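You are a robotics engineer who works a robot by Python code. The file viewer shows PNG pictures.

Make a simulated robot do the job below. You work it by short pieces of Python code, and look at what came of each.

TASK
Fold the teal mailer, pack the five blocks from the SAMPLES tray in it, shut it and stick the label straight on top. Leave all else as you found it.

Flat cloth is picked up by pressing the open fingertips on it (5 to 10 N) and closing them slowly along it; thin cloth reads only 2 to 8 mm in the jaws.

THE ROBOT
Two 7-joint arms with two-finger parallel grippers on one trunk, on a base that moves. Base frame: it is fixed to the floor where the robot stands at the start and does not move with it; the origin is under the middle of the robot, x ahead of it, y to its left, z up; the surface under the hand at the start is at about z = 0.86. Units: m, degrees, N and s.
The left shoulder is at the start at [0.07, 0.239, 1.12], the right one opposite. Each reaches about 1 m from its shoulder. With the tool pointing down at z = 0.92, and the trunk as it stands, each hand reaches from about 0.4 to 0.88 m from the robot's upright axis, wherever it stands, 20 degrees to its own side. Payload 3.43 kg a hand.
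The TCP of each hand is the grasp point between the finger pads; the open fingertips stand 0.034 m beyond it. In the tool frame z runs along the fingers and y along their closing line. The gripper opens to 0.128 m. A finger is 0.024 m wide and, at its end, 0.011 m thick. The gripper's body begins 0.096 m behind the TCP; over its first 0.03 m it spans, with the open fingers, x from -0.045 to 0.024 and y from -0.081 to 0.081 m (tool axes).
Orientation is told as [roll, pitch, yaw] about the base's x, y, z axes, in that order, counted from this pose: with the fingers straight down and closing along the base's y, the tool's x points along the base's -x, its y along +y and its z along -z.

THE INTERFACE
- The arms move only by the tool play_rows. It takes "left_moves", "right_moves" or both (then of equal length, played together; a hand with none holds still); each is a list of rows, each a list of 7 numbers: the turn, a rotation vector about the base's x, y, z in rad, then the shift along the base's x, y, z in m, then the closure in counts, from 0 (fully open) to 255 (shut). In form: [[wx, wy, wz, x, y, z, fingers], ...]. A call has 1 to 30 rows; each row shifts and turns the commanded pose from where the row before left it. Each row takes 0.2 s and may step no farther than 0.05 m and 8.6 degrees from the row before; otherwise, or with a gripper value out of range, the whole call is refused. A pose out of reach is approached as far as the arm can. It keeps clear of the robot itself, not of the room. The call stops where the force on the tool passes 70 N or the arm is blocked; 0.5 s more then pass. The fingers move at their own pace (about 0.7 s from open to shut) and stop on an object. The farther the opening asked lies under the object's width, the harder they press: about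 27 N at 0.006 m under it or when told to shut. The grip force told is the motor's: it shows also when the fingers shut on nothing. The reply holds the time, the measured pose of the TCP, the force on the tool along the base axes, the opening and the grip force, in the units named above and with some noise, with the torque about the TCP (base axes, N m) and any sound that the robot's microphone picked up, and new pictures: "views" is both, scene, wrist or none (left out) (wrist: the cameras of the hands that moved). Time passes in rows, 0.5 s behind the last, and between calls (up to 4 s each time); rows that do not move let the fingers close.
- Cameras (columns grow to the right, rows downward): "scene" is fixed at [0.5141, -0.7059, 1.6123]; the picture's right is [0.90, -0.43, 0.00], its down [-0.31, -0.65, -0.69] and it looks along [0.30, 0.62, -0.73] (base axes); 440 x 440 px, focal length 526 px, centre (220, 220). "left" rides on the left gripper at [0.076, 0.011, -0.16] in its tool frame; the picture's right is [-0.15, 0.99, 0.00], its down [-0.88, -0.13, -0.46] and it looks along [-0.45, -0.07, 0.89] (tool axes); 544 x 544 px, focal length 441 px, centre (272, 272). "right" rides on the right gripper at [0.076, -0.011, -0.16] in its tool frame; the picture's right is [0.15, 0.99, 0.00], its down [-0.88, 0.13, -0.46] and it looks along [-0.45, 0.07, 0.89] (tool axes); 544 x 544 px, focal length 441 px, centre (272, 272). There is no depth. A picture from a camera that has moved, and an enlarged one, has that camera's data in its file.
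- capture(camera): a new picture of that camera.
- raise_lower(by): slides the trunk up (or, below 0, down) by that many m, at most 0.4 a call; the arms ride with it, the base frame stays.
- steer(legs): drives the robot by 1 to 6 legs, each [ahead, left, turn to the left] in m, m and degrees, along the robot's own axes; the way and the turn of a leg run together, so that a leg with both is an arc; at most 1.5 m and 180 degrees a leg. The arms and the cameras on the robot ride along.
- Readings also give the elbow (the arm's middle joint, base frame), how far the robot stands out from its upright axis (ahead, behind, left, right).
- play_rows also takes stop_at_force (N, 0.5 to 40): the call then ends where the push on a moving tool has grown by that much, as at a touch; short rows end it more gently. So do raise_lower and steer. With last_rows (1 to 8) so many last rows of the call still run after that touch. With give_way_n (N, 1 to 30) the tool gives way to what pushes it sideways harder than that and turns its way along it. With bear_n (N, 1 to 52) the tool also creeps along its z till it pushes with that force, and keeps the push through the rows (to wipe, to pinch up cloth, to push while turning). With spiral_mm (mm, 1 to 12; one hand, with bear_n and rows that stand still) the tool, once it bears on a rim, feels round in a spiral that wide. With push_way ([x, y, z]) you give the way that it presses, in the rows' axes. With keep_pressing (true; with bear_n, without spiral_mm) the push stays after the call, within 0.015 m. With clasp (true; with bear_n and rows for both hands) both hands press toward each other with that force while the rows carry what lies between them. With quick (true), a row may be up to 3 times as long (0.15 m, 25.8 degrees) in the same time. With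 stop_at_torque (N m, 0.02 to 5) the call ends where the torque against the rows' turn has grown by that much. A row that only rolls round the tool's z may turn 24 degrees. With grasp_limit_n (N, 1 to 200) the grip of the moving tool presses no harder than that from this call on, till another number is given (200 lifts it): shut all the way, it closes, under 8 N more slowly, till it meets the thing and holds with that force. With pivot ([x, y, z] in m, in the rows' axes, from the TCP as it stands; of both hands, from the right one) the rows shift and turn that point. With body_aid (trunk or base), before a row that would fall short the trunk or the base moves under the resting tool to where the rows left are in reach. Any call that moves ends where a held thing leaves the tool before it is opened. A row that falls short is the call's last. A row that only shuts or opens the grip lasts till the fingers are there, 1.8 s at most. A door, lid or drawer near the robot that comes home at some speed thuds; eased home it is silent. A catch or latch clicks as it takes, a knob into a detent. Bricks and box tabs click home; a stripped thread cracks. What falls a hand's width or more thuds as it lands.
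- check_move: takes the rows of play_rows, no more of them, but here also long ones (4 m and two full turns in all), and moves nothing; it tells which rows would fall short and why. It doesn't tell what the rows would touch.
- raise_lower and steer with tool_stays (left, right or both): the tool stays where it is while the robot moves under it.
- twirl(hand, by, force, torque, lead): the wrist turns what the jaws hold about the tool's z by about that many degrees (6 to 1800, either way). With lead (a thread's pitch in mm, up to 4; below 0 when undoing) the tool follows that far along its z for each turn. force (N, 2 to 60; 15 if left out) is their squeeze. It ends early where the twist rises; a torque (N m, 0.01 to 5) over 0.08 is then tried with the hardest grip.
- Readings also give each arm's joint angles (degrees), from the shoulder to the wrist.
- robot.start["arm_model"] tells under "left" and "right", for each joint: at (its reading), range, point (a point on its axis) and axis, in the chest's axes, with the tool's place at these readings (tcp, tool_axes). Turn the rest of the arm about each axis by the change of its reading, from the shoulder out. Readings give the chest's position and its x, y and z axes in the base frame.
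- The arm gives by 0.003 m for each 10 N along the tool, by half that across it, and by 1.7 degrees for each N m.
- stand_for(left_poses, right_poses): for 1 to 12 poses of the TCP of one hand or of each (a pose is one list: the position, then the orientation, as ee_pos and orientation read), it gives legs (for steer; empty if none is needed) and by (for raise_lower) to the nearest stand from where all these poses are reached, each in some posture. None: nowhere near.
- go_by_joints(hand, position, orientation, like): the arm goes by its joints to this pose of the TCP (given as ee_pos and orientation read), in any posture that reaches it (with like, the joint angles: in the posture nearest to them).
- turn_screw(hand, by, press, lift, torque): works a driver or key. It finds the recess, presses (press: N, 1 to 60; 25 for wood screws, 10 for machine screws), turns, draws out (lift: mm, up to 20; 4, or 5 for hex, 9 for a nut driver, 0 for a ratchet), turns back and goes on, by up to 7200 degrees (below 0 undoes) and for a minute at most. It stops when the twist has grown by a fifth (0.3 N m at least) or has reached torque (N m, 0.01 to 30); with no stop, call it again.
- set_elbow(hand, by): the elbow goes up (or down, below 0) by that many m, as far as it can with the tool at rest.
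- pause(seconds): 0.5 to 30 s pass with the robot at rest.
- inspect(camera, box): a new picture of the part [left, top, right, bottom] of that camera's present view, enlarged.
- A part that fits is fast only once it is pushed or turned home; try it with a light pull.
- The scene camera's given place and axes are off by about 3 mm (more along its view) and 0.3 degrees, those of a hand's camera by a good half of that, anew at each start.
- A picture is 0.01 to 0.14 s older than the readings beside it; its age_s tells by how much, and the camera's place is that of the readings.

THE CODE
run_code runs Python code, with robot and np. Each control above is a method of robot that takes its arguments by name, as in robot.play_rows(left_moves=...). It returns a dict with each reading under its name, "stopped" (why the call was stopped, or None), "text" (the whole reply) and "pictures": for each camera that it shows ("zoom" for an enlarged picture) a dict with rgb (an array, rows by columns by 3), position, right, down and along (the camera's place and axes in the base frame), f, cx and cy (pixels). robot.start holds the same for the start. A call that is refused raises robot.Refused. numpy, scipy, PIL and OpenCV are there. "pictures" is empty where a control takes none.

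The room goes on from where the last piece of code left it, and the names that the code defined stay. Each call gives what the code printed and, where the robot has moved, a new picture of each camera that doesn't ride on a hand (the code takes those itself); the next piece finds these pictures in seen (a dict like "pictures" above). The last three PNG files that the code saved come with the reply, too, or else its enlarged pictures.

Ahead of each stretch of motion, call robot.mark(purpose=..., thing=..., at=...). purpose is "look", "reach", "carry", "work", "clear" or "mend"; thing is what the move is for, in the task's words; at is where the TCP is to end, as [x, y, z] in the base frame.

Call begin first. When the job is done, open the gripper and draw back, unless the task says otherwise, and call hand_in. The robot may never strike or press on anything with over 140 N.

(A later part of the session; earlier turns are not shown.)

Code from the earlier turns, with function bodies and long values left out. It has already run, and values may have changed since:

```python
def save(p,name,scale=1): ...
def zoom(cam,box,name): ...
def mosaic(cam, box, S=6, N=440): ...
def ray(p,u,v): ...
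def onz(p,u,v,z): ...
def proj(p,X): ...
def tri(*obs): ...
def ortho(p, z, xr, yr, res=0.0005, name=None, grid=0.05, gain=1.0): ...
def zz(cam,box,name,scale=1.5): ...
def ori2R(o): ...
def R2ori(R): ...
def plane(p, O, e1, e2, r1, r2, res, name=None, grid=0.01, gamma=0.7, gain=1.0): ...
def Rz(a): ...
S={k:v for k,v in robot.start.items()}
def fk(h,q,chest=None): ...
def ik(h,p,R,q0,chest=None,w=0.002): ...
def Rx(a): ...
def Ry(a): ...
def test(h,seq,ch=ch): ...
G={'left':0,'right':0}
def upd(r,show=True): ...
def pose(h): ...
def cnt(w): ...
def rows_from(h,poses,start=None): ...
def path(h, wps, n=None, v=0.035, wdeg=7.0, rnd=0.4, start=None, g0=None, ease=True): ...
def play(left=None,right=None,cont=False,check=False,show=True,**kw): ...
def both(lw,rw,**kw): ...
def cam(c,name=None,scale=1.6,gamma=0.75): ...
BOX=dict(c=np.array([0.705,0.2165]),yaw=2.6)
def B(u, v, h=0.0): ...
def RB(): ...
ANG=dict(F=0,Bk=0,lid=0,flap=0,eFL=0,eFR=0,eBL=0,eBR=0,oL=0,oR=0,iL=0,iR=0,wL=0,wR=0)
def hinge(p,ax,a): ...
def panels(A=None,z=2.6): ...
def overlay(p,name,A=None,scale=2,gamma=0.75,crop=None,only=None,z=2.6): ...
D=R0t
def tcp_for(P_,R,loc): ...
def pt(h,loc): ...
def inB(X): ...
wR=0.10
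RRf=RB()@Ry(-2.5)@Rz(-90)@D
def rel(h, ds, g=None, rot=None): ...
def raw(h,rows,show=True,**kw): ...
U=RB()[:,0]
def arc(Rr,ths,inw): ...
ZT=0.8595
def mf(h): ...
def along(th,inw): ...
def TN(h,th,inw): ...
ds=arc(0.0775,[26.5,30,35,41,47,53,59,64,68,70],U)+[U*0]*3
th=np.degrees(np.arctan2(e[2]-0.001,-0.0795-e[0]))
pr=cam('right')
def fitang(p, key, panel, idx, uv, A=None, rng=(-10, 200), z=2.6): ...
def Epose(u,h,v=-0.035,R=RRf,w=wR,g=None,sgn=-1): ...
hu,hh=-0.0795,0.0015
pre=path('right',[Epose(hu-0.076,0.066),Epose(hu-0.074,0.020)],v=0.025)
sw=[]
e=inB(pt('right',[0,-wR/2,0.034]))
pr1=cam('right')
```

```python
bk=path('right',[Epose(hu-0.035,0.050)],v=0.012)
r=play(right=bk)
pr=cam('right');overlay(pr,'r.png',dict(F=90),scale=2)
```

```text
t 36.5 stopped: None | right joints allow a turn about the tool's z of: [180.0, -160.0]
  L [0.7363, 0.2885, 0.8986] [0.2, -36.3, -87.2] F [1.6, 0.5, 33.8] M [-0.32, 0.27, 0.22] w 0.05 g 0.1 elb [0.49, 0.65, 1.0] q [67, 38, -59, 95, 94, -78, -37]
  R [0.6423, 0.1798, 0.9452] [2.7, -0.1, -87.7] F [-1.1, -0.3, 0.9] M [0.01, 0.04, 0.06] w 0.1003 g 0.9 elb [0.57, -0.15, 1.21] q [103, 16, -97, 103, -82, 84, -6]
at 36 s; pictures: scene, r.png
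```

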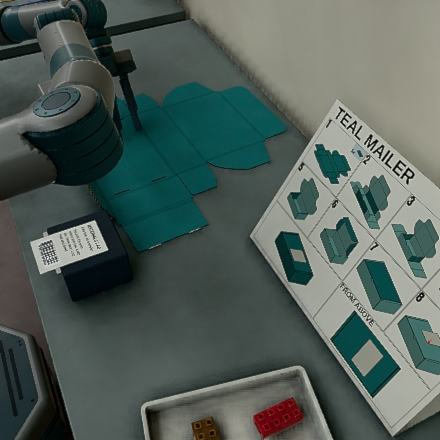

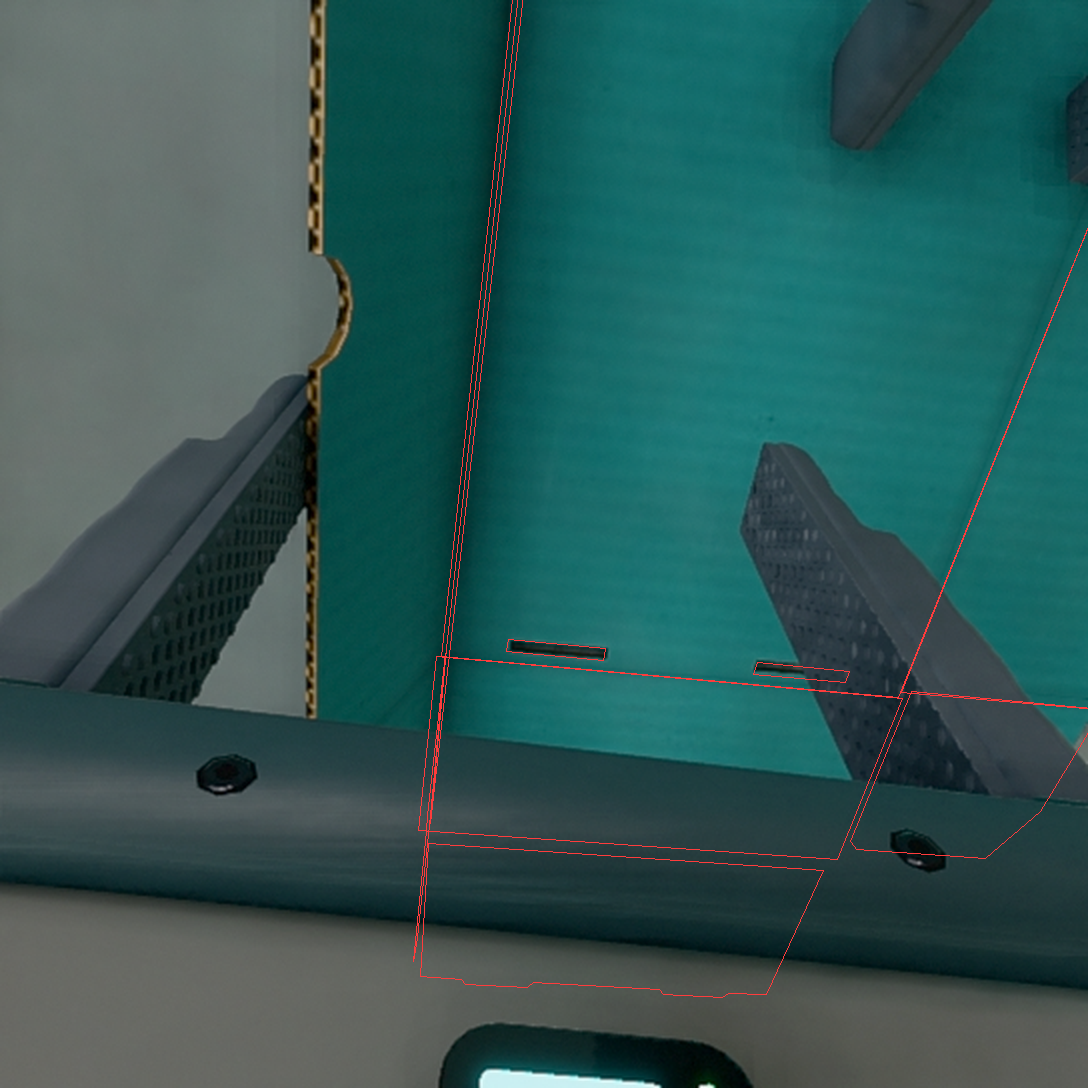

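```python
print(fitang(pr,'F','F',(1,2),[(325/2,0),(317/2,700/2)],rng=(30,120)))
r=upd(robot.pause(seconds=2));print(mf('right'),mf('left'))
print(r['text'][:900])
```

```text
[(np.float64(2.75), np.float64(66.0)), (np.float64(2.92), np.float64(66.5)), (np.float64(3.38), np.float64(65.5))]
t 38.5 stopped: None | 
  L [0.7363, 0.2885, 0.8986] [0.2, -36.3, -87.2] F [1.5, 0.4, 32.2] M [-0.34, 0.28, 0.2] w 0.05 g 0.0 elb [0.49, 0.65, 1.0] q [67, 38, -59, 95, 94, -78, -37]
  R [0.6425, 0.1799, 0.945] [2.7, -0.1, -87.7] F [-1.6, 0.8, 0.9] M [0.03, 0.06, 0.05] w 0.1003 g 0.8 elb [0.57, -0.15, 1.21] q [103, 16, -97, 103, -82, 84, -6]
[-1.36, -0.26, 0.53] [1.45, 1.25, 33.07]
clock: 38.5
left_ee_pos: [0.7363, 0.2885, 0.8986]
left_orientation: [0.2, -36.3, -87.2]
left_ft_force: [1.5, 0.4, 32.2]
left_mean force: [1.45, 1.25, 33.07]
left_still pressing with: 32
left_moment: [-0.34, 0.28, 0.2]
left_opening: 0.05
left_grasp_force: 0.0
left_joint angles: [66.9, 38.5, -59.0, 95.4, 94.4, -77.6, -36.9]
left_elbow: [0.4935, 0.6549, 0.9957]
right_ee_pos: [0.6425, 0.1799, 0.945]
right_orientation: [2.7, -0.1, -87.7]
right_ft_force: [-1.6, 0.8, 0.9]
right_mean force: [-1.36, -0.26, 0.53]
right_moment: [0.03, 0.06, 0.05]
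right_opening: 0.1003
right_grasp_force: 0.8
right_joint angles: [102.7, 15.6, -96.9, 102.7, -81.6, 83.7, -6.1]
right_elbow: [0.5733, -0.1537, 1.2136]
trunk travel left (down, up): [-0.602, 0.338]
robot x, y, heading: [0.0927, 0.1653, 0.1]
stands out: [0.708, 0.299, 0.571, 0.384]
chest position: [0.0932, 0.1685, 1.1229]
chest axes: [[1.0, 0.0015, -0.0014],
at 38 s; pictures: scene
```

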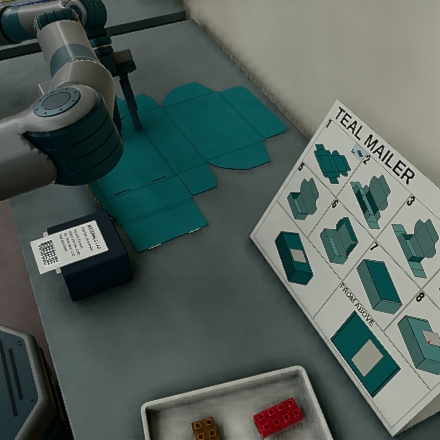

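```python
robot.mark(purpose='work',thing='teal mailer (break the front crease)',at=Epose(hu+0.056,0.018)[0].tolist())
def Eang(t,r=0.058):
    a=np.radians(t);return Epose(hu-r*np.cos(a)-0.0015*np.sin(a),hh+r*np.sin(a)-0.0015*np.cos(a))
sw=[Epose(hu-0.026,0.052),Epose(hu-0.014,0.056)]+[Eang(t) for t in [92,104,116,128,139,149,157,162,165,165,165,165,165,165]]
r=play(right=sw)
e=inB(pt('right',[0,-wR/2,0.034]));print(e,mf('right'),TN('right',165,U))
pr1=cam('right');overlay(pr1,'r.png',dict(F=165),scale=1.5)
```

```text
t 41.9 stopped: None | right joints allow a turn about the tool's z of: [210.0, -150.0]
  L [0.7363, 0.2885, 0.8986] [0.3, -36.3, -87.2] F [2.8, 0.6, 32.3] M [-0.33, 0.28, 0.15] w 0.0501 g 0.1 elb [0.49, 0.66, 1.0] q [67, 38, -59, 95, 94, -78, -37]
  R [0.7303, 0.1828, 0.9181] [1.3, 0.1, -87.0] F [-3.0, -1.4, 12.1] M [-0.04, 0.67, 0.1] w 0.1006 g 2.1 elb [0.58, -0.12, 1.18] q [99, 12, -98, 84, -82, 84, -22]
[-0.02546977 -0.03509528  0.02347444] [-6.93, -2.47, 19.37] N -1.8 T 20.5
at 42 s; pictures: scene, r.png
```

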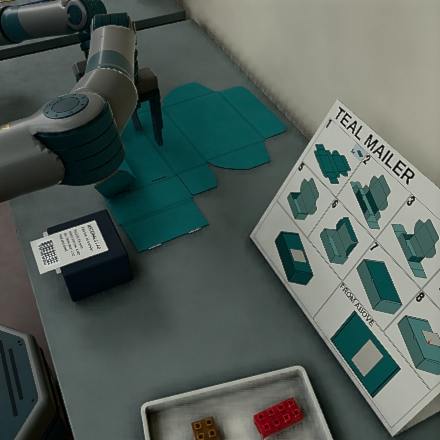

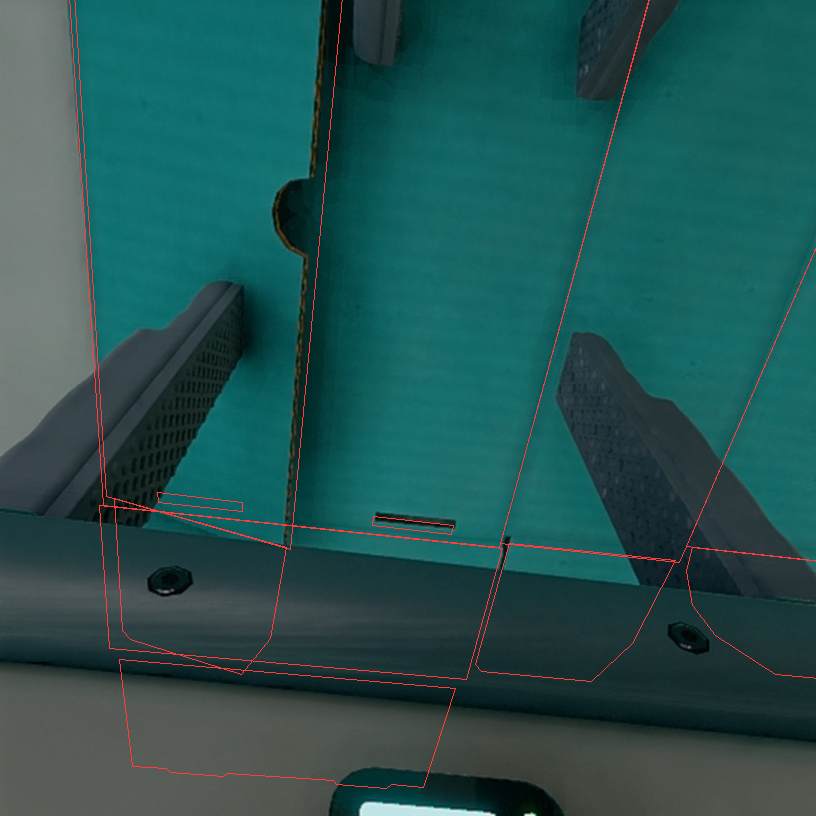

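```python
sw=[Eang(t,0.059) for t in [152,142,130,118,106,96]]+[Epose(hu-0.004,0.056),Epose(hu-0.012,0.054),Epose(hu-0.020,0.052),Epose(hu-0.026,0.051)]+[Epose(hu-0.028,0.051)]*5
r=play(right=sw)
e=inB(pt('right',[0,-wR/2,0.034]));print(e,mf('right'))
pr=cam('right');overlay(pr,'r.png',dict(F=75),scale=2)
```

```text
t 45.1 stopped: None | right joints allow a turn about the tool's z of: [180.0, -160.0]
  L [0.7363, 0.2885, 0.8986] [0.2, -36.3, -87.2] F [1.4, -0.1, 33.8] M [-0.31, 0.26, 0.18] w 0.0501 g 0.1 elb [0.49, 0.65, 1.0] q [67, 38, -59, 95, 94, -78, -37]
  R [0.6481, 0.1784, 0.9406] [3.9, -0.2, -87.5] F [0.1, -0.1, 0.1] M [0.03, 0.0, -0.02] w 0.0999 g 0.0 elb [0.57, -0.15, 1.22] q [103, 16, -98, 103, -83, 83, -6]
[-0.1061416  -0.03552687  0.0437782 ] [0.07, -0.21, -0.14]
at 45 s; pictures: scene, r.png
```

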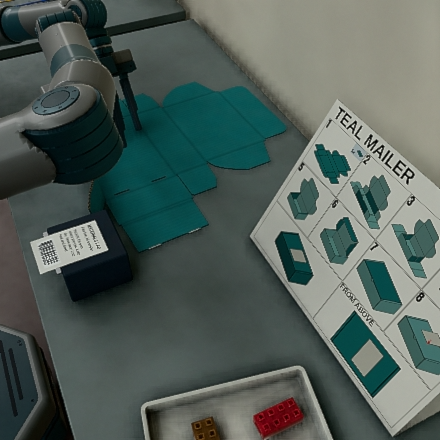

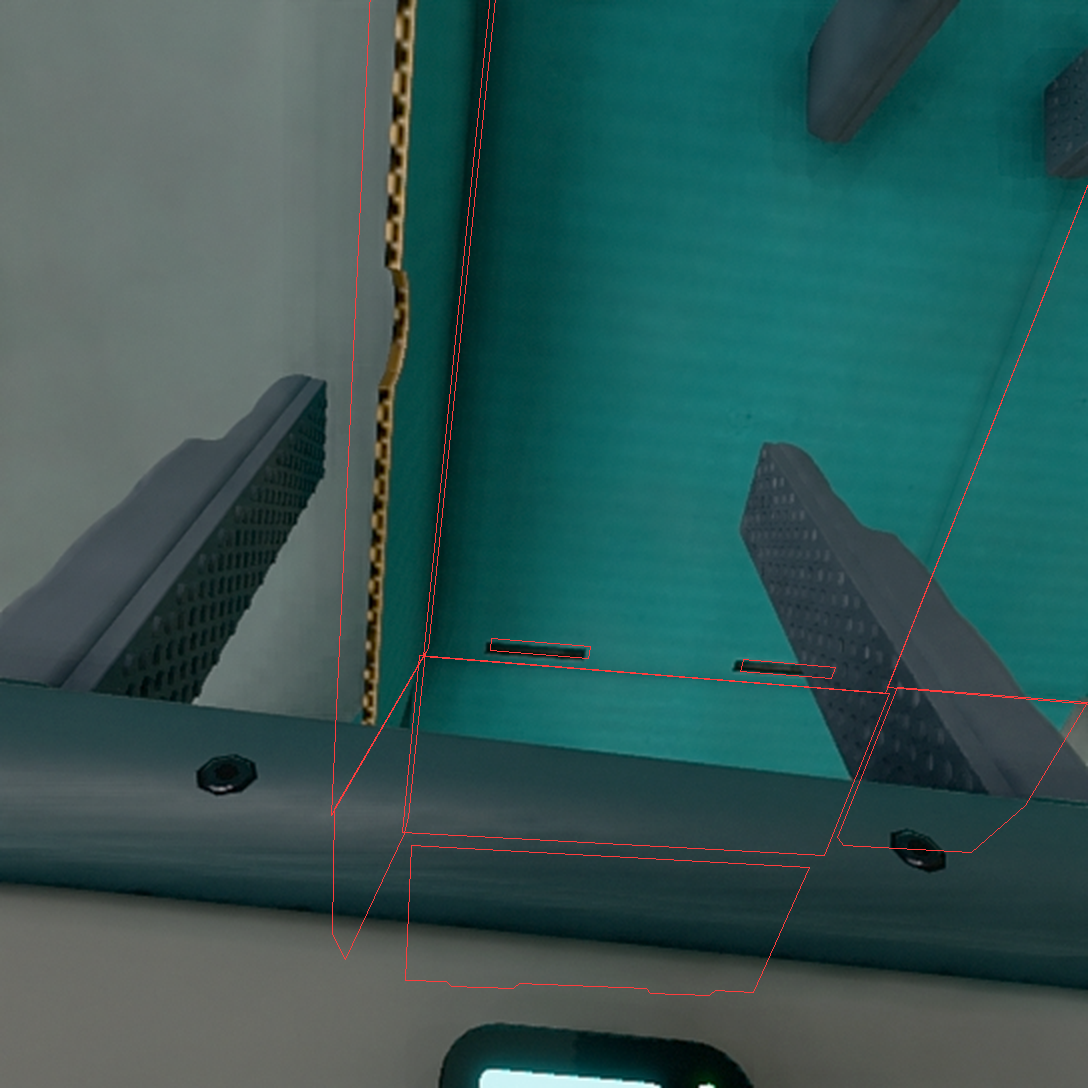

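```python
print(fitang(pr,'F','F',(1,2),[(415/2,0),(376/2,700/2)],rng=(30,120)))
pr=cam('right');overlay(pr,'r.png',dict(F=81),scale=1.5)
sc=mosaic('scene',[60,130,160,260],S=6)
overlay(sc,'s.png',dict(F=81),scale=1.2)
```

```text
[(np.float64(2.34), np.float64(80.5)), (np.float64(2.66), np.float64(81.0)), (np.float64(3.28), np.float64(80.0))]
at 45 s; pictures: r.png, s.png
```

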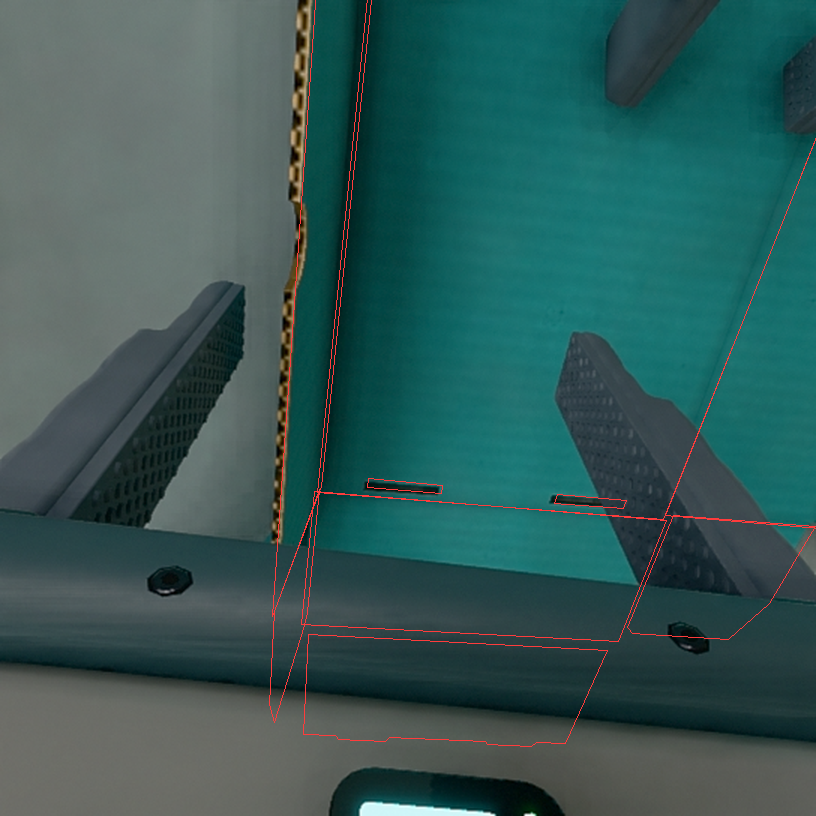

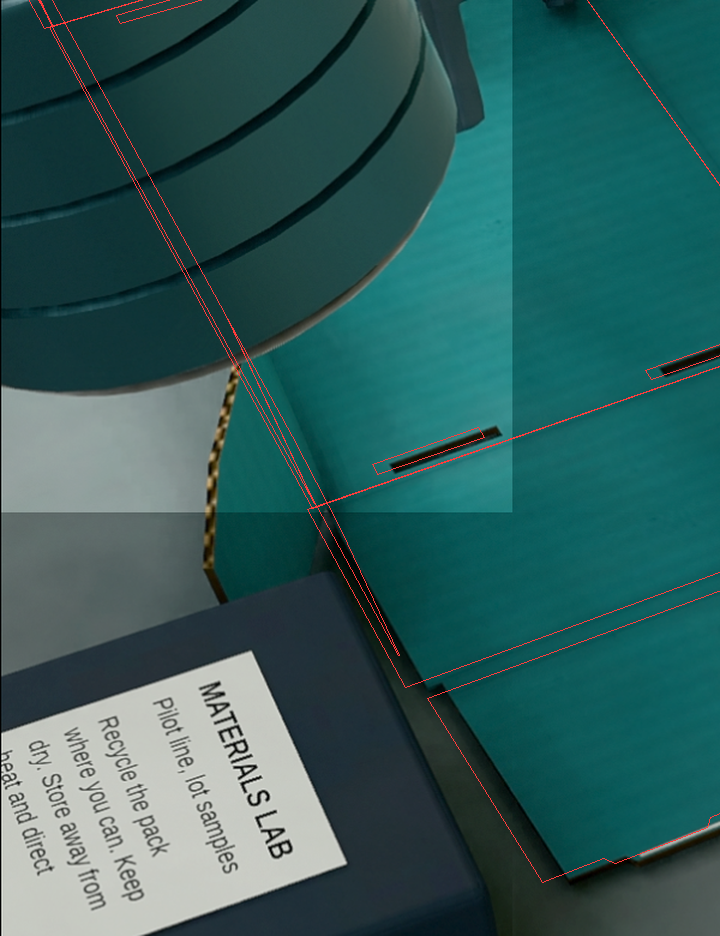

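```python
ANG['F']=80.5
print(fitang(sc,'eFR','eFR',(3,),[(207/1.2,568/1.2)],rng=(-90,60)))
print(fitang(sc,'eFR','eFR',(4,),[(207/1.2,568/1.2)],rng=(-90,60)))
overlay(sc,'s.png',dict(eFR=-30),scale=1.2)
pl=cam('left');overlay(pl,'l.png',scale=1.6)
cam('scene','s2.png',2)
```

```text
[(np.float64(2.2), np.float64(-27.5)), (np.float64(2.3), np.float64(-27.0)), (np.float64(3.57), np.float64(-28.0))]
[(np.float64(85.38), np.float64(-30.0)), (np.float64(85.4), np.float64(-30.5)), (np.float64(85.4), np.float64(-29.5))]
at 45 s; pictures: s.png, l.png, s2.png
```

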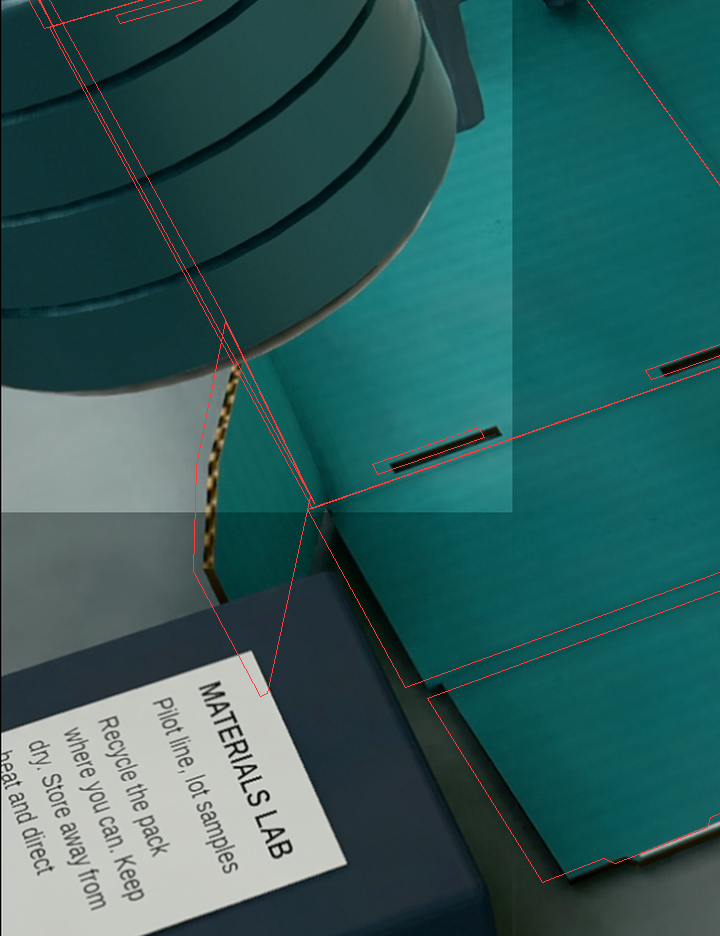

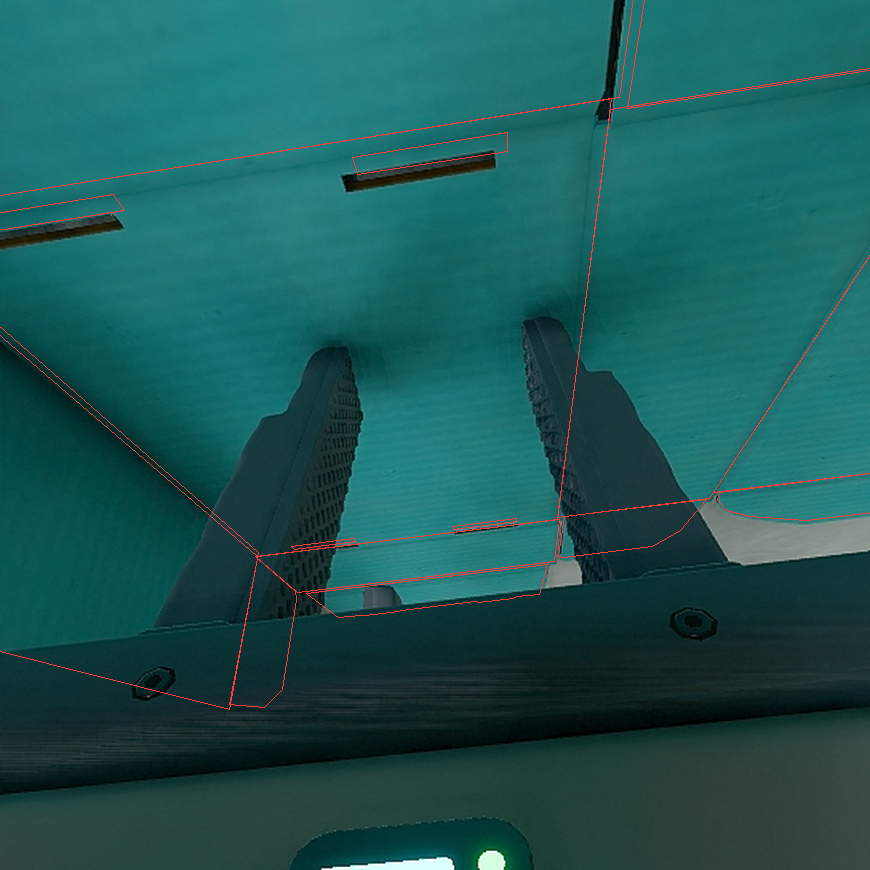

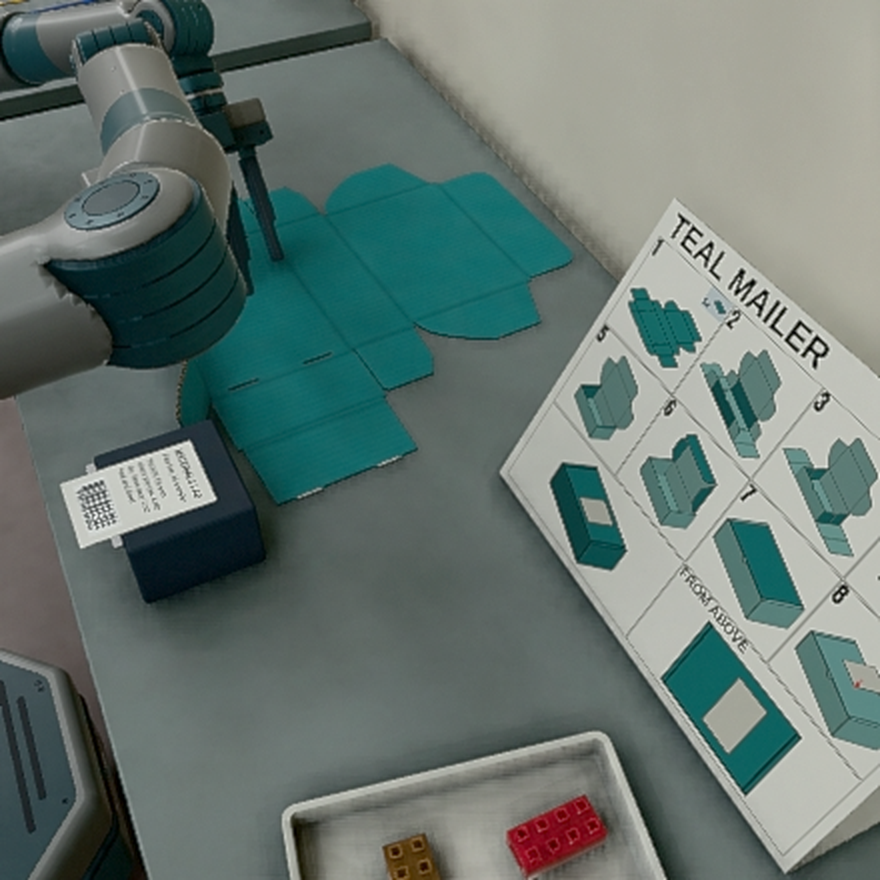

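```python
ANG['eFR']=-31;ANG['eFL']=-31
ch=np.array(S['chest position'])
c=np.array([0.612,0.315,ZT])
test('left',[('lift',[0.73,0.30,0.93],Rx(-20)@Rz(-70)@D),('mid',[0.64,0.36,0.96],Ry(-20)@Rz(-40)@D),('front hold',[0.596,0.345,0.894],Ry(-50)@D),('front hold yaw-15',[0.596,0.345,0.894],Rz(-15)@Ry(-50)@D)],ch)
test('right',[('pinch',[0.5325,0.28,0.90],Rz(-90)@D),('wing',c+[0.305-0.064,-0.133,0.036],Ry(2)@Rz(-90)@D),('w60',c+[0.0795+0.113-0.064,-0.133,0.23],Rz(-90)@D),('w90',c+[0.0795-0.064,-0.133,0.235],Rz(-90)@D),('w140',c+[-0.076-0.064,-0.133,0.16],Rz(-90)@D),('w140b',c+[-0.076-0.02,-0.133,0.16],Rz(-90)@D),
 ('ears',c+[0,-0.123,0.04],Ry(-40)@D)],ch)
print(robot.stand_for(left_poses=[[0.596,0.345,0.894,0,-50,0]],right_poses=[[0.853,0.182,0.896,*R2ori(Ry(2)@Rz(-90)@D)],[0.5,0.182,1.02,0,0,-90],[0.5325,0.28,0.9,0,0,-90]])['text'])
```

```text
left lift [ 77.  35. -65.  94.  91. -91. -13.] err 0.000 0.0 elbow [0.52 0.63 1.05]
left mid [  79.   42.  -65.  127.   73. -105.   38.] err 0.000 0.0 elbow [0.49 0.67 1.07]
left front hold [  77.   41.  -91.  144.   32. -103.   98.] err 0.026 5.0 elbow [0.5  0.66 1.05]
left front hold yaw-15 [  85.   53. -100.  144.   32.  -74.   84.] err 0.026 5.1 elbow [0.44 0.73 1.09]
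right pinch [100.   1. -98. 107. -82.  79.  14.] err 0.000 0.0 elbow [ 0.58 -0.05  1.19]
right wing [ 93.  -4. -98.  37. -80.  89. -50.] err 0.000 0.0 elbow [ 0.58 -0.01  1.14]
right w60 [110.   8. -92.  70. -71.  98. -27.] err 0.000 0.0 elbow [ 0.56 -0.1   1.27]
right w90 [114.  14. -90.  94. -66.  94.  -9.] err 0.000 0.0 elbow [ 0.55 -0.14  1.29]
right w140 [113.  14. -90. 124. -68.  82.  18.] err 0.000 0.0 elbow [ 0.55 -0.15  1.29]
right w140b [112.  15. -91. 118. -69.  84.  11.] err 0.000 0.0 elbow [ 0.55 -0.15  1.28]
right ears [ 116.    1. -122.  128. -122.   75.  -45.] err 0.000 0.0 elbow [ 0.55 -0.05  1.29]
legs: [[0.0, 0.0, 30.0]]
by: 0.0
at 45 s; pictures: scene
```

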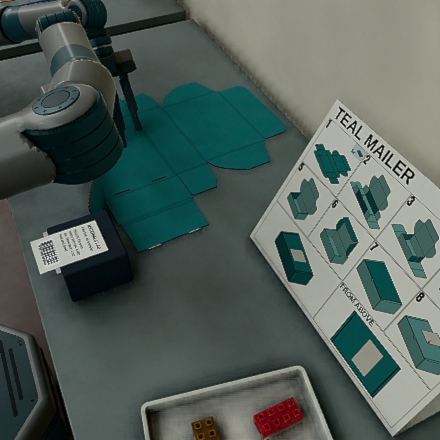

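```python
for dz in [0.08,0.12,0.16]:
    ch2=ch+[0,0,dz];print(dz)
    test('left',[('mid',[0.64,0.36,0.96],Ry(-20)@Rz(-40)@D),('front hold',[0.596,0.325,0.894],Ry(-50)@D)],ch2)
    test('right',[('wing',c+[0.305-0.064,-0.133,0.036],Ry(2)@Rz(-90)@D)],ch2)
test('left',[('a',[0.68,0.36,0.96],Rx(-30)@Rz(-30)@D),('b',[0.64,0.4,0.96],Rx(-45)@Rz(30)@D),('lat',[0.59,0.44,0.89],Rx(-62)@Rz(90)@D)],ch)
p0,Ra=pose('left')
def chk(h,wps):
    rows=rows_from(h,[(np.array(p),R,G[h]) for p,R in wps]);r=robot.check_move(**{h+'_moves':rows});print(r['text'][:600])
chk('left',[([0.70,0.40,1.0],Rx(-20)@Rz(-60)@D),([0.596,0.345,0.894],Ry(-50)@D)])
print(robot.stand_for(left_poses=[[0.596,0.345,0.894,0,-50,0]])['text'])
print(robot.stand_for(left_poses=[[0.59,0.44,0.89,*R2ori(Rx(-62)@Rz(90)@D)]],right_poses=[[0.853,0.182,0.896,*R2ori(Ry(2)@Rz(-90)@D)],[0.5,0.182,1.02,0,0,-90],[0.5325,0.28,0.9,0,0,-90]])['text'])
```

```text
0.08
left mid [  64.   41.  -61.  128.   61. -106.   34.] err 0.000 0.0 elbow [0.47 0.67 1.07]
left front hold [  38.   37.  -66.  144.    3. -105.   72.] err 0.000 0.0 elbow [0.39 0.64 0.93]
right wing [  87.   -5. -100.   35.  -83.   84.  -51.] err 0.000 0.0 elbow [ 0.58 -0.    1.17]
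0.12
left mid [  59.   41.  -62.  127.   55. -104.   32.] err 0.000 0.0 elbow [0.46 0.67 1.08]
left front hold [ 31.  37. -65. 140.  -3. -99.  70.] err 0.000 0.0 elbow [0.36 0.64 0.94]
right wing [  83.   -6. -101.   31.  -84.   81.  -53.] err 0.000 0.0 elbow [0.58 0.01 1.19]
0.16
left mid [  54.   41.  -62.  126.   50. -101.   30.] err 0.000 0.0 elbow [0.45 0.67 1.09]
left front hold [ 25.  37. -63. 136.  -7. -93.  69.] err 0.000 0.0 elbow [0.33 0.64 0.96]
right wing [  80.   -9. -101.   24.  -84.   79.  -57.] err 0.000 0.0 elbow [0.57 0.03 1.2 ]
left a [ 75.  48. -61. 104. 102. -85.  24.] err 0.000 0.0 elbow [0.46 0.71 1.06]
left b [ 70.  62. -62. 108. 117. -71.  71.] err 0.000 0.0 elbow [0.38 0.77 1.06]
left lat [ 57.  73. -69. 108. 139. -57. 100.] err 0.000 0.0 elbow [0.3  0.81 1.05]
left hand would fall short: row 2 (row 2: joint 4 at its end (1 is at the shoulder); short by 0.036 m and 16.0 degrees; the last pose is in reach with the trunk moved by 0.1 m; with body_aid the robot looks for a place from which the rows are in reach)
legs: []
by: 0.1
legs: [[0.15, 0.0, 0.0]]
by: 0.0
at 45 s; pictures: scene
```

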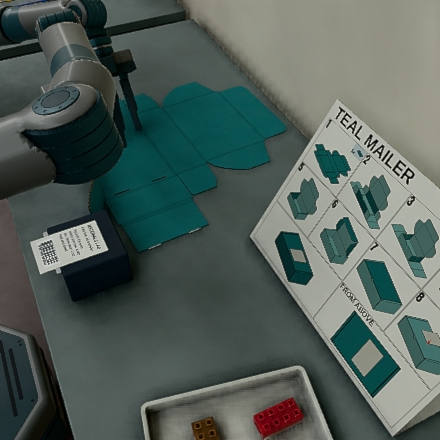

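```python
for x,y in [(0.853,0.182),(0.84,0.182),(0.82,0.182),(0.80,0.182)]:
    print(x,y);chk('right',[([0.70,0.18,1.0],Rz(-90)@D),([x,y,0.896],Ry(2)@Rz(-90)@D)])
    print(robot.stand_for(right_poses=[[x,y,0.896,*R2ori(Ry(2)@Rz(-90)@D)]])['text'])
chk('left',[([0.68,0.36,0.96],Rx(-30)@Rz(-30)@D),([0.64,0.4,0.96],Rx(-45)@Rz(30)@D),([0.59,0.44,0.89],Rx(-62)@Rz(90)@D)])
```

```text
0.853 0.182
every row is in reach
legs: [[0.15, 0.0, 0.0]]
by: 0.0
0.84 0.182
every row is in reach
legs: [[0.15, 0.0, 0.0]]
by: 0.0
0.82 0.182
every row is in reach
legs: [[0.075, 0.075, 0.0]]
by: 0.0
0.8 0.182
every row is in reach
legs: [[0.075, 0.075, 0.0]]
by: 0.0
every row is in reach
at 45 s; pictures: scene
```

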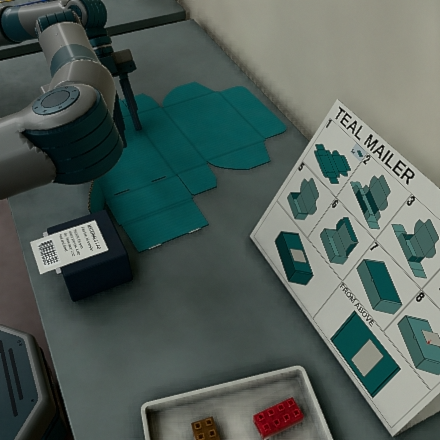

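```python
BOX['c']=np.array([0.7058,0.2163]);BOX['yaw']=2.85
RRp=RB()@Rz(-90)@D
pRp=tcp_for(B(-0.0795,-0.035,0.012),RRp,[0,0,0.034])
robot.mark(purpose='reach',thing='teal mailer (front wall as a handle)',at=pRp.tolist())
pp=path('right',[(pRp+[-0.003,0,0.002],RRp,cnt(0.035))],v=0.015)+[(pRp,RRp,cnt(0.015)),(pRp,RRp,255),(pRp,RRp,255)]
r=play(right=pp)
print(inB(pt('right',[0,0,0.034])))
robot.mark(purpose='clear',thing='teal mailer (base)',at=(pose('left')[0]+[0,0,0.11]).tolist())
r=upd(robot.raise_lower(by=0.11,tool_stays='right'))
print(S['chest position'],inB(pt('right',[0,0,0.034])))
pl=cam('left');overlay(pl,'l.png',dict(F=90),scale=1.6)
pr=cam('right');overlay(pr,'r.png',dict(F=90),scale=1.6)
```

```text
t 47.5 stopped: None | right joints allow a turn about the tool's z of: [180.0, -160.0]
  L [0.7364, 0.2885, 0.8986] [0.3, -36.4, -87.3] F [3.1, 0.5, 32.7] M [-0.34, 0.26, 0.18] w 0.0501 g 0.1 elb [0.49, 0.65, 1.0] q [67, 38, -59, 95, 94, -78, -37]
  R [0.6261, 0.176, 0.9059] [-0.6, 0.1, -87.0] F [-5.3, 1.8, 0.7] M [-0.11, 0.18, 0.25] w 0.0025 g 26.5 elb [0.58, -0.15, 1.19] q [100, 16, -99, 104, -82, 82, -6]
[-0.08196139 -0.03622895  0.01240192]
t 49.8 stopped: None | 
  L [0.7354, 0.2864, 0.9899] [0.0, -35.1, -87.4] F [-0.1, -0.2, 0.6] M [0.0, 0.02, 0.0] w 0.05 g 0.0 elb [0.5, 0.65, 1.11] q [66, 38, -60, 96, 94, -77, -37]
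  R [0.6317, 0.1771, 0.9065] [0.1, 0.1, -87.5] F [0.3, -1.4, 4.7] M [-0.07, -0.09, 0.05] w 0.0025 g 27.2 elb [0.58, -0.15, 1.23] q [92, 15, -105, 103, -92, 75, -4]
[0.0961, 0.17, 1.2301] [-0.07589772 -0.03540818  0.0130001 ]
at 50 s; pictures: scene, l.png, r.png
```

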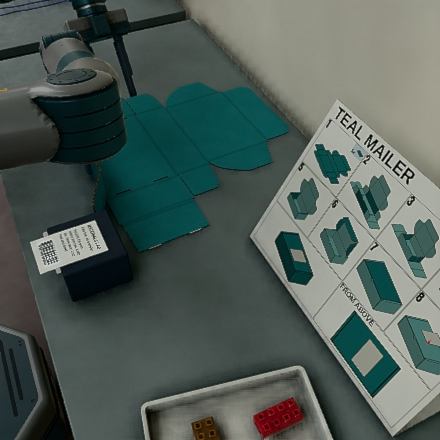

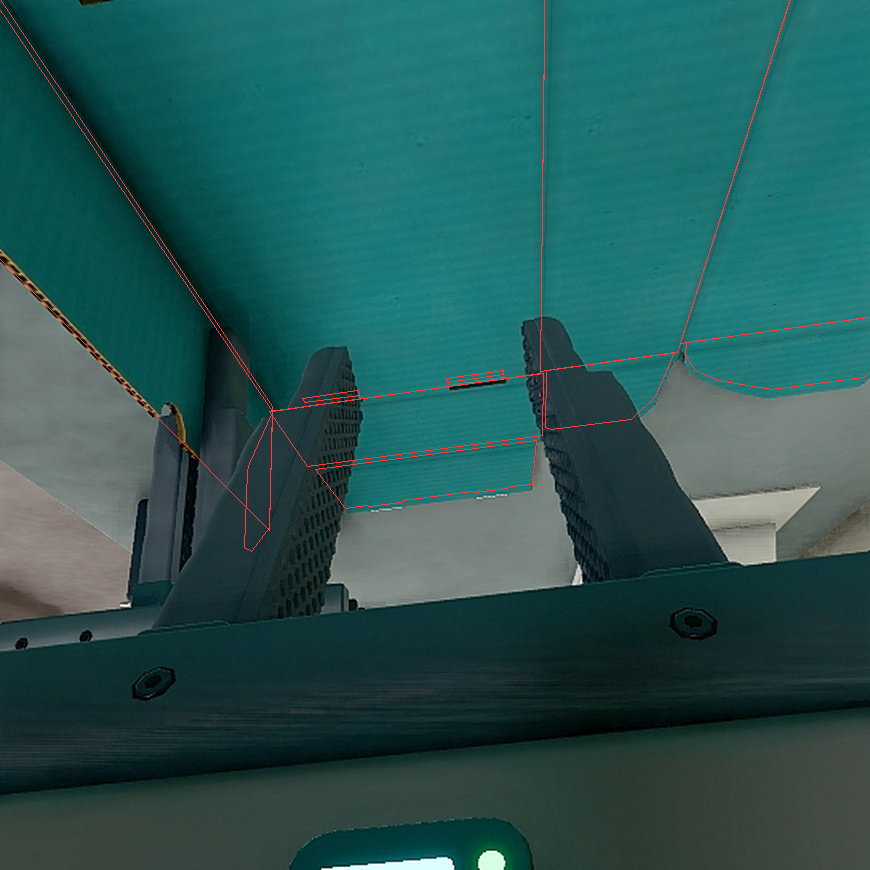

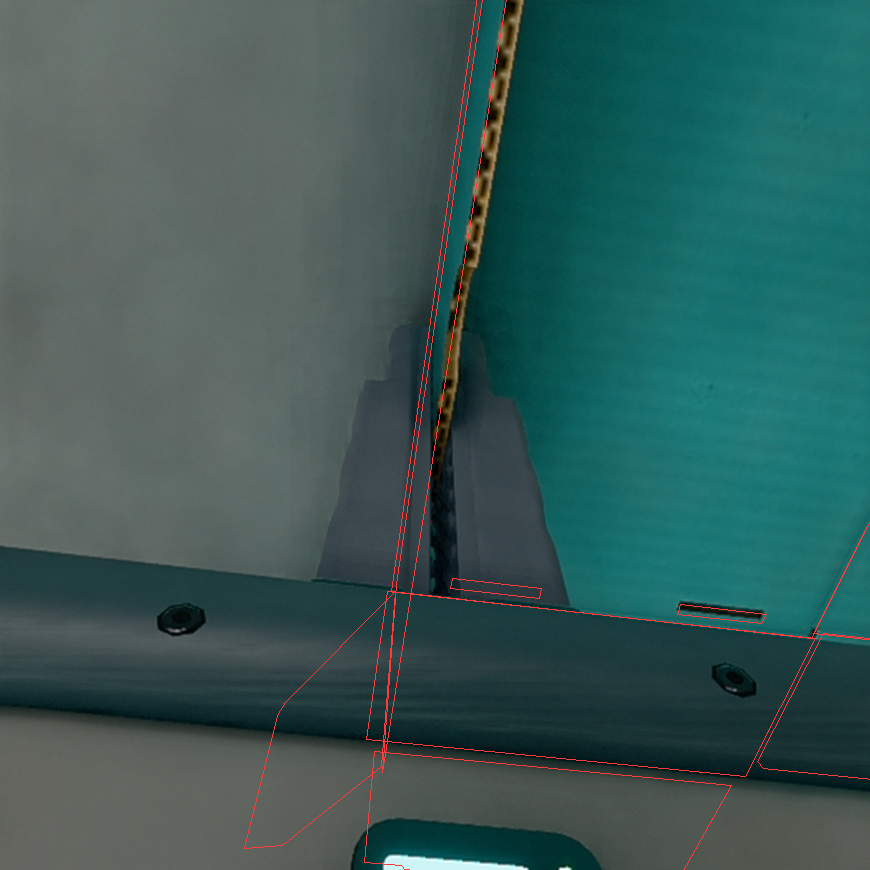

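```python
p0,Ra=pose('right')
tgt=np.array([0.607-0.0795,0.312-0.0355,p0[2]+0.002])
robot.mark(purpose='carry',thing='teal mailer',at=tgt.tolist())
Rm=Rz(-90)@D
rw=[(p0+[-0.003,0.02,0.003],None,255),(p0+[-0.010,0.085,0.003],Rz(-89)@D,255),(tgt,Rm,255)]
n=11
rp=path('right',rw,n=n,rnd=0.3)
lp=path('left',[([0.70,0.44,1.0],Rx(-15)@Rz(-55)@D,cnt(0.09)),([0.66,0.50,1.0],Rz(-25)@Ry(-20)@D,0)],n=n)
r=play(left=lp,right=rp,check=True)
if 'every row' in r['text']:
    r=play(left=lp,right=rp)
    p1,Rb=pose('right');y_=R2ori(Rb)[2]+90
    BOX['yaw']=y_;BOX['c']=(pt('right',[0,0,0.034])+Rz(y_)@[0.0795,0.0355,0])[:2];print(BOX)
    pl=cam('left');overlay(pl,'l.png',dict(F=90),scale=1.6)
    pr=cam('right');overlay(pr,'r.png',dict(F=90),scale=1.6)
```

```text
CHECK 11 rows: every row is in reach
t 53.2 stopped: None | left joints allow a turn about the tool's z of: [200.0, -140.0] / right joints allow a turn about the tool's z of: [150.0, -190.0]
  L [0.6594, 0.5031, 1.001] [0.1, -20.1, -25.2] F [0.5, 0.8, -0.2] M [0.02, 0.0, -0.01] w 0.1279 g 0.1 elb [0.36, 0.78, 1.16] q [66, 64, -61, 121, 75, -84, 28]
  R [0.524, 0.2752, 0.9094] [-0.6, -0.1, -89.6] F [0.8, -0.1, -1.0] M [0.09, -0.04, -0.02] w 0.0025 g 27.1 elb [0.59, -0.05, 1.22] q [90, 1, -104, 108, -94, 77, 17]
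{'c': array([0.60289461, 0.31119232]), 'yaw': np.float64(0.4000000000000199)}
at 53 s; pictures: scene, l.png, r.png
```

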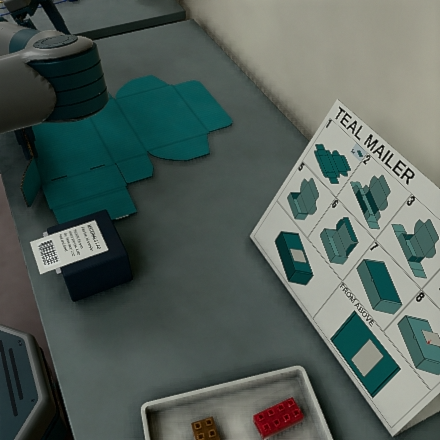

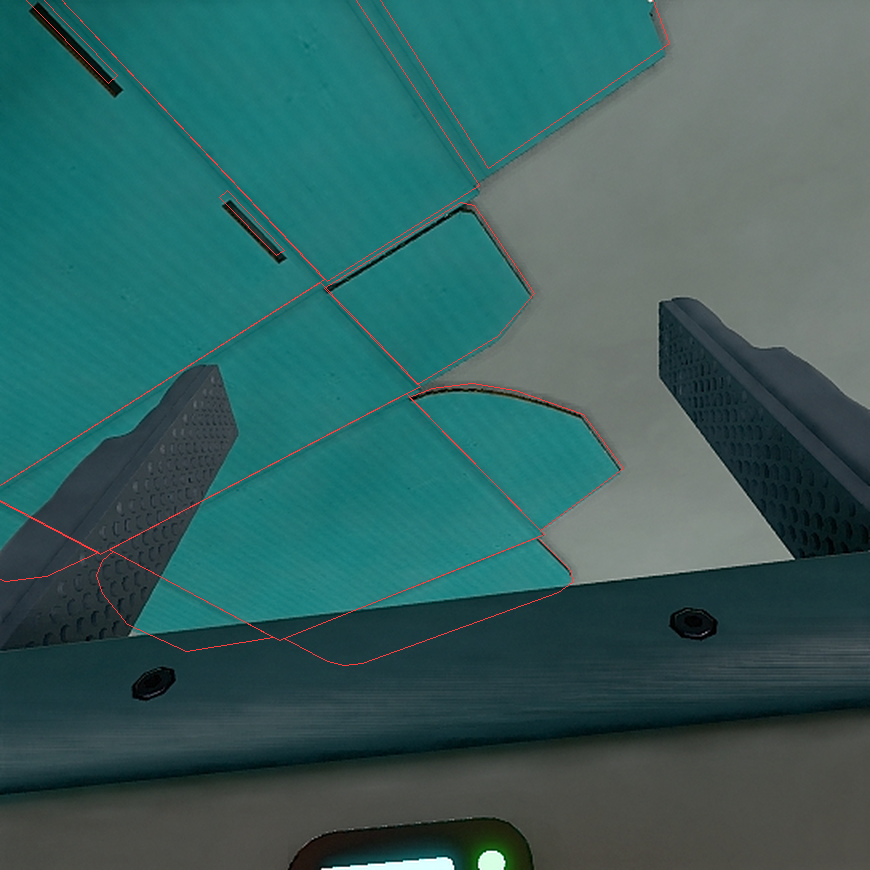

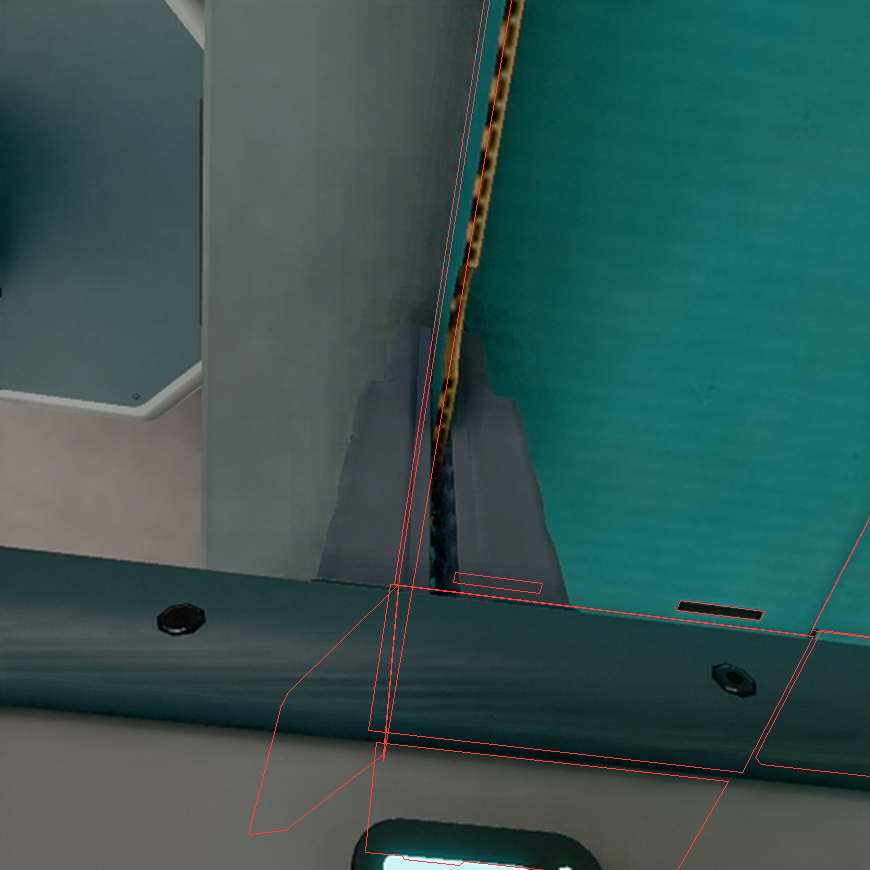

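```python
U=RB()[:,0];V=RB()[:,1]
wR=0.126
RRw=RB()@Ry(2.2)@Rz(-90)@D
def EW(u,h,v=-0.1335,R=None,w=None): 
    R=RRw if R is None else R;w=wR if w is None else w
    return (tcp_for(B(u,v,h),R,[0,w/2,0.034]),R,cnt(w))
p0,Ra=pose('right')
robot.mark(purpose='reach',thing='teal mailer (lid corner; hold the base)',at=EW(0.310,0.008)[0].tolist())
rp=[(p0+[0,0,-0.001],Ra,cnt(0.03)),(p0+[-0.002,0,0.005],Ra,cnt(0.04))]
rp+=path('right',[(p0+[0.0,0,0.085],Ra,cnt(0.04)),(EW(0.28,0.07)[0],RRw,cnt(wR)),EW(0.310,0.008)],start=rp[-1][:2],g0=cnt(0.04))
RLh=RB()@Ry(-48)@D
pLh=tcp_for(B(0.006,0.015,0.009),RLh,[0.012,0,0.034])
l0=(*pose('left'),0)
lp=[l0]*4+path('left',[(pLh+[-0.03,0.02,0.07],RLh,0),(pLh,RLh,0)],n=len(rp)-4)
print(len(rp))
r=play(left=lp,right=rp,check=True)
```

```text
17
CHECK 17 rows: left hand would fall short: row 10, 11, 12, 13 (row 10: joint 4 at its end (1 is at the shoulder); short by 0.016 m and 3.0 degrees; the last pose is in reach with the trunk moved by 0.1 m; with body_aid the robot looks for a place from which the rows are in reach)
at 53 s; pictures: scene
```

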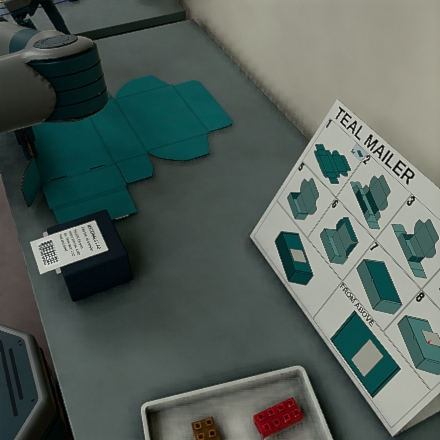

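```python
lp=[l0]*4+path('left',[(pLh+[0.035,0.01,0.06],RB()@Ry(-40)@D,0),(pLh,RLh,0)],n=len(rp)-4)
r=play(left=lp,right=rp,check=True)
if 'every row' in r['text']:
    r=play(left=lp,right=rp)
    print(inB(pt('left',[0.012,0,0.034])),inB(pt('right',[0,wR/2,0.034])))
    pl=cam('left');overlay(pl,'l.png',scale=1.6)
    pr=cam('right');overlay(pr,'r.png',scale=1.6)
```

```text
CHECK 17 rows: every row is in reach
t 57.1 stopped: None | left joints allow a turn about the tool's z of: [320.0, -170.0] / right joints allow a turn about the tool's z of: [220.0, -120.0]
  L [0.5902, 0.3238, 0.899] [-0.1, -47.9, 0.6] F [0.6, 0.2, -0.6] M [0.01, 0.0, -0.04] w 0.1279 g 0.1 elb [0.42, 0.66, 1.0] q [48, 39, -82, 143, 6, -105, 85]
  R [0.8517, 0.1808, 0.9023] [-2.2, 0.1, -89.9] F [0.5, -0.6, -0.2] M [-0.01, 0.02, -0.01] w 0.1238 g 0.0 elb [0.59, -0.02, 1.19] q [86, -2, -99, 39, -84, 82, -49]
[0.00457584 0.01269663 0.00780182] [ 0.30953689 -0.13238539  0.00640668]
at 57 s; pictures: scene, l.png, r.png
```

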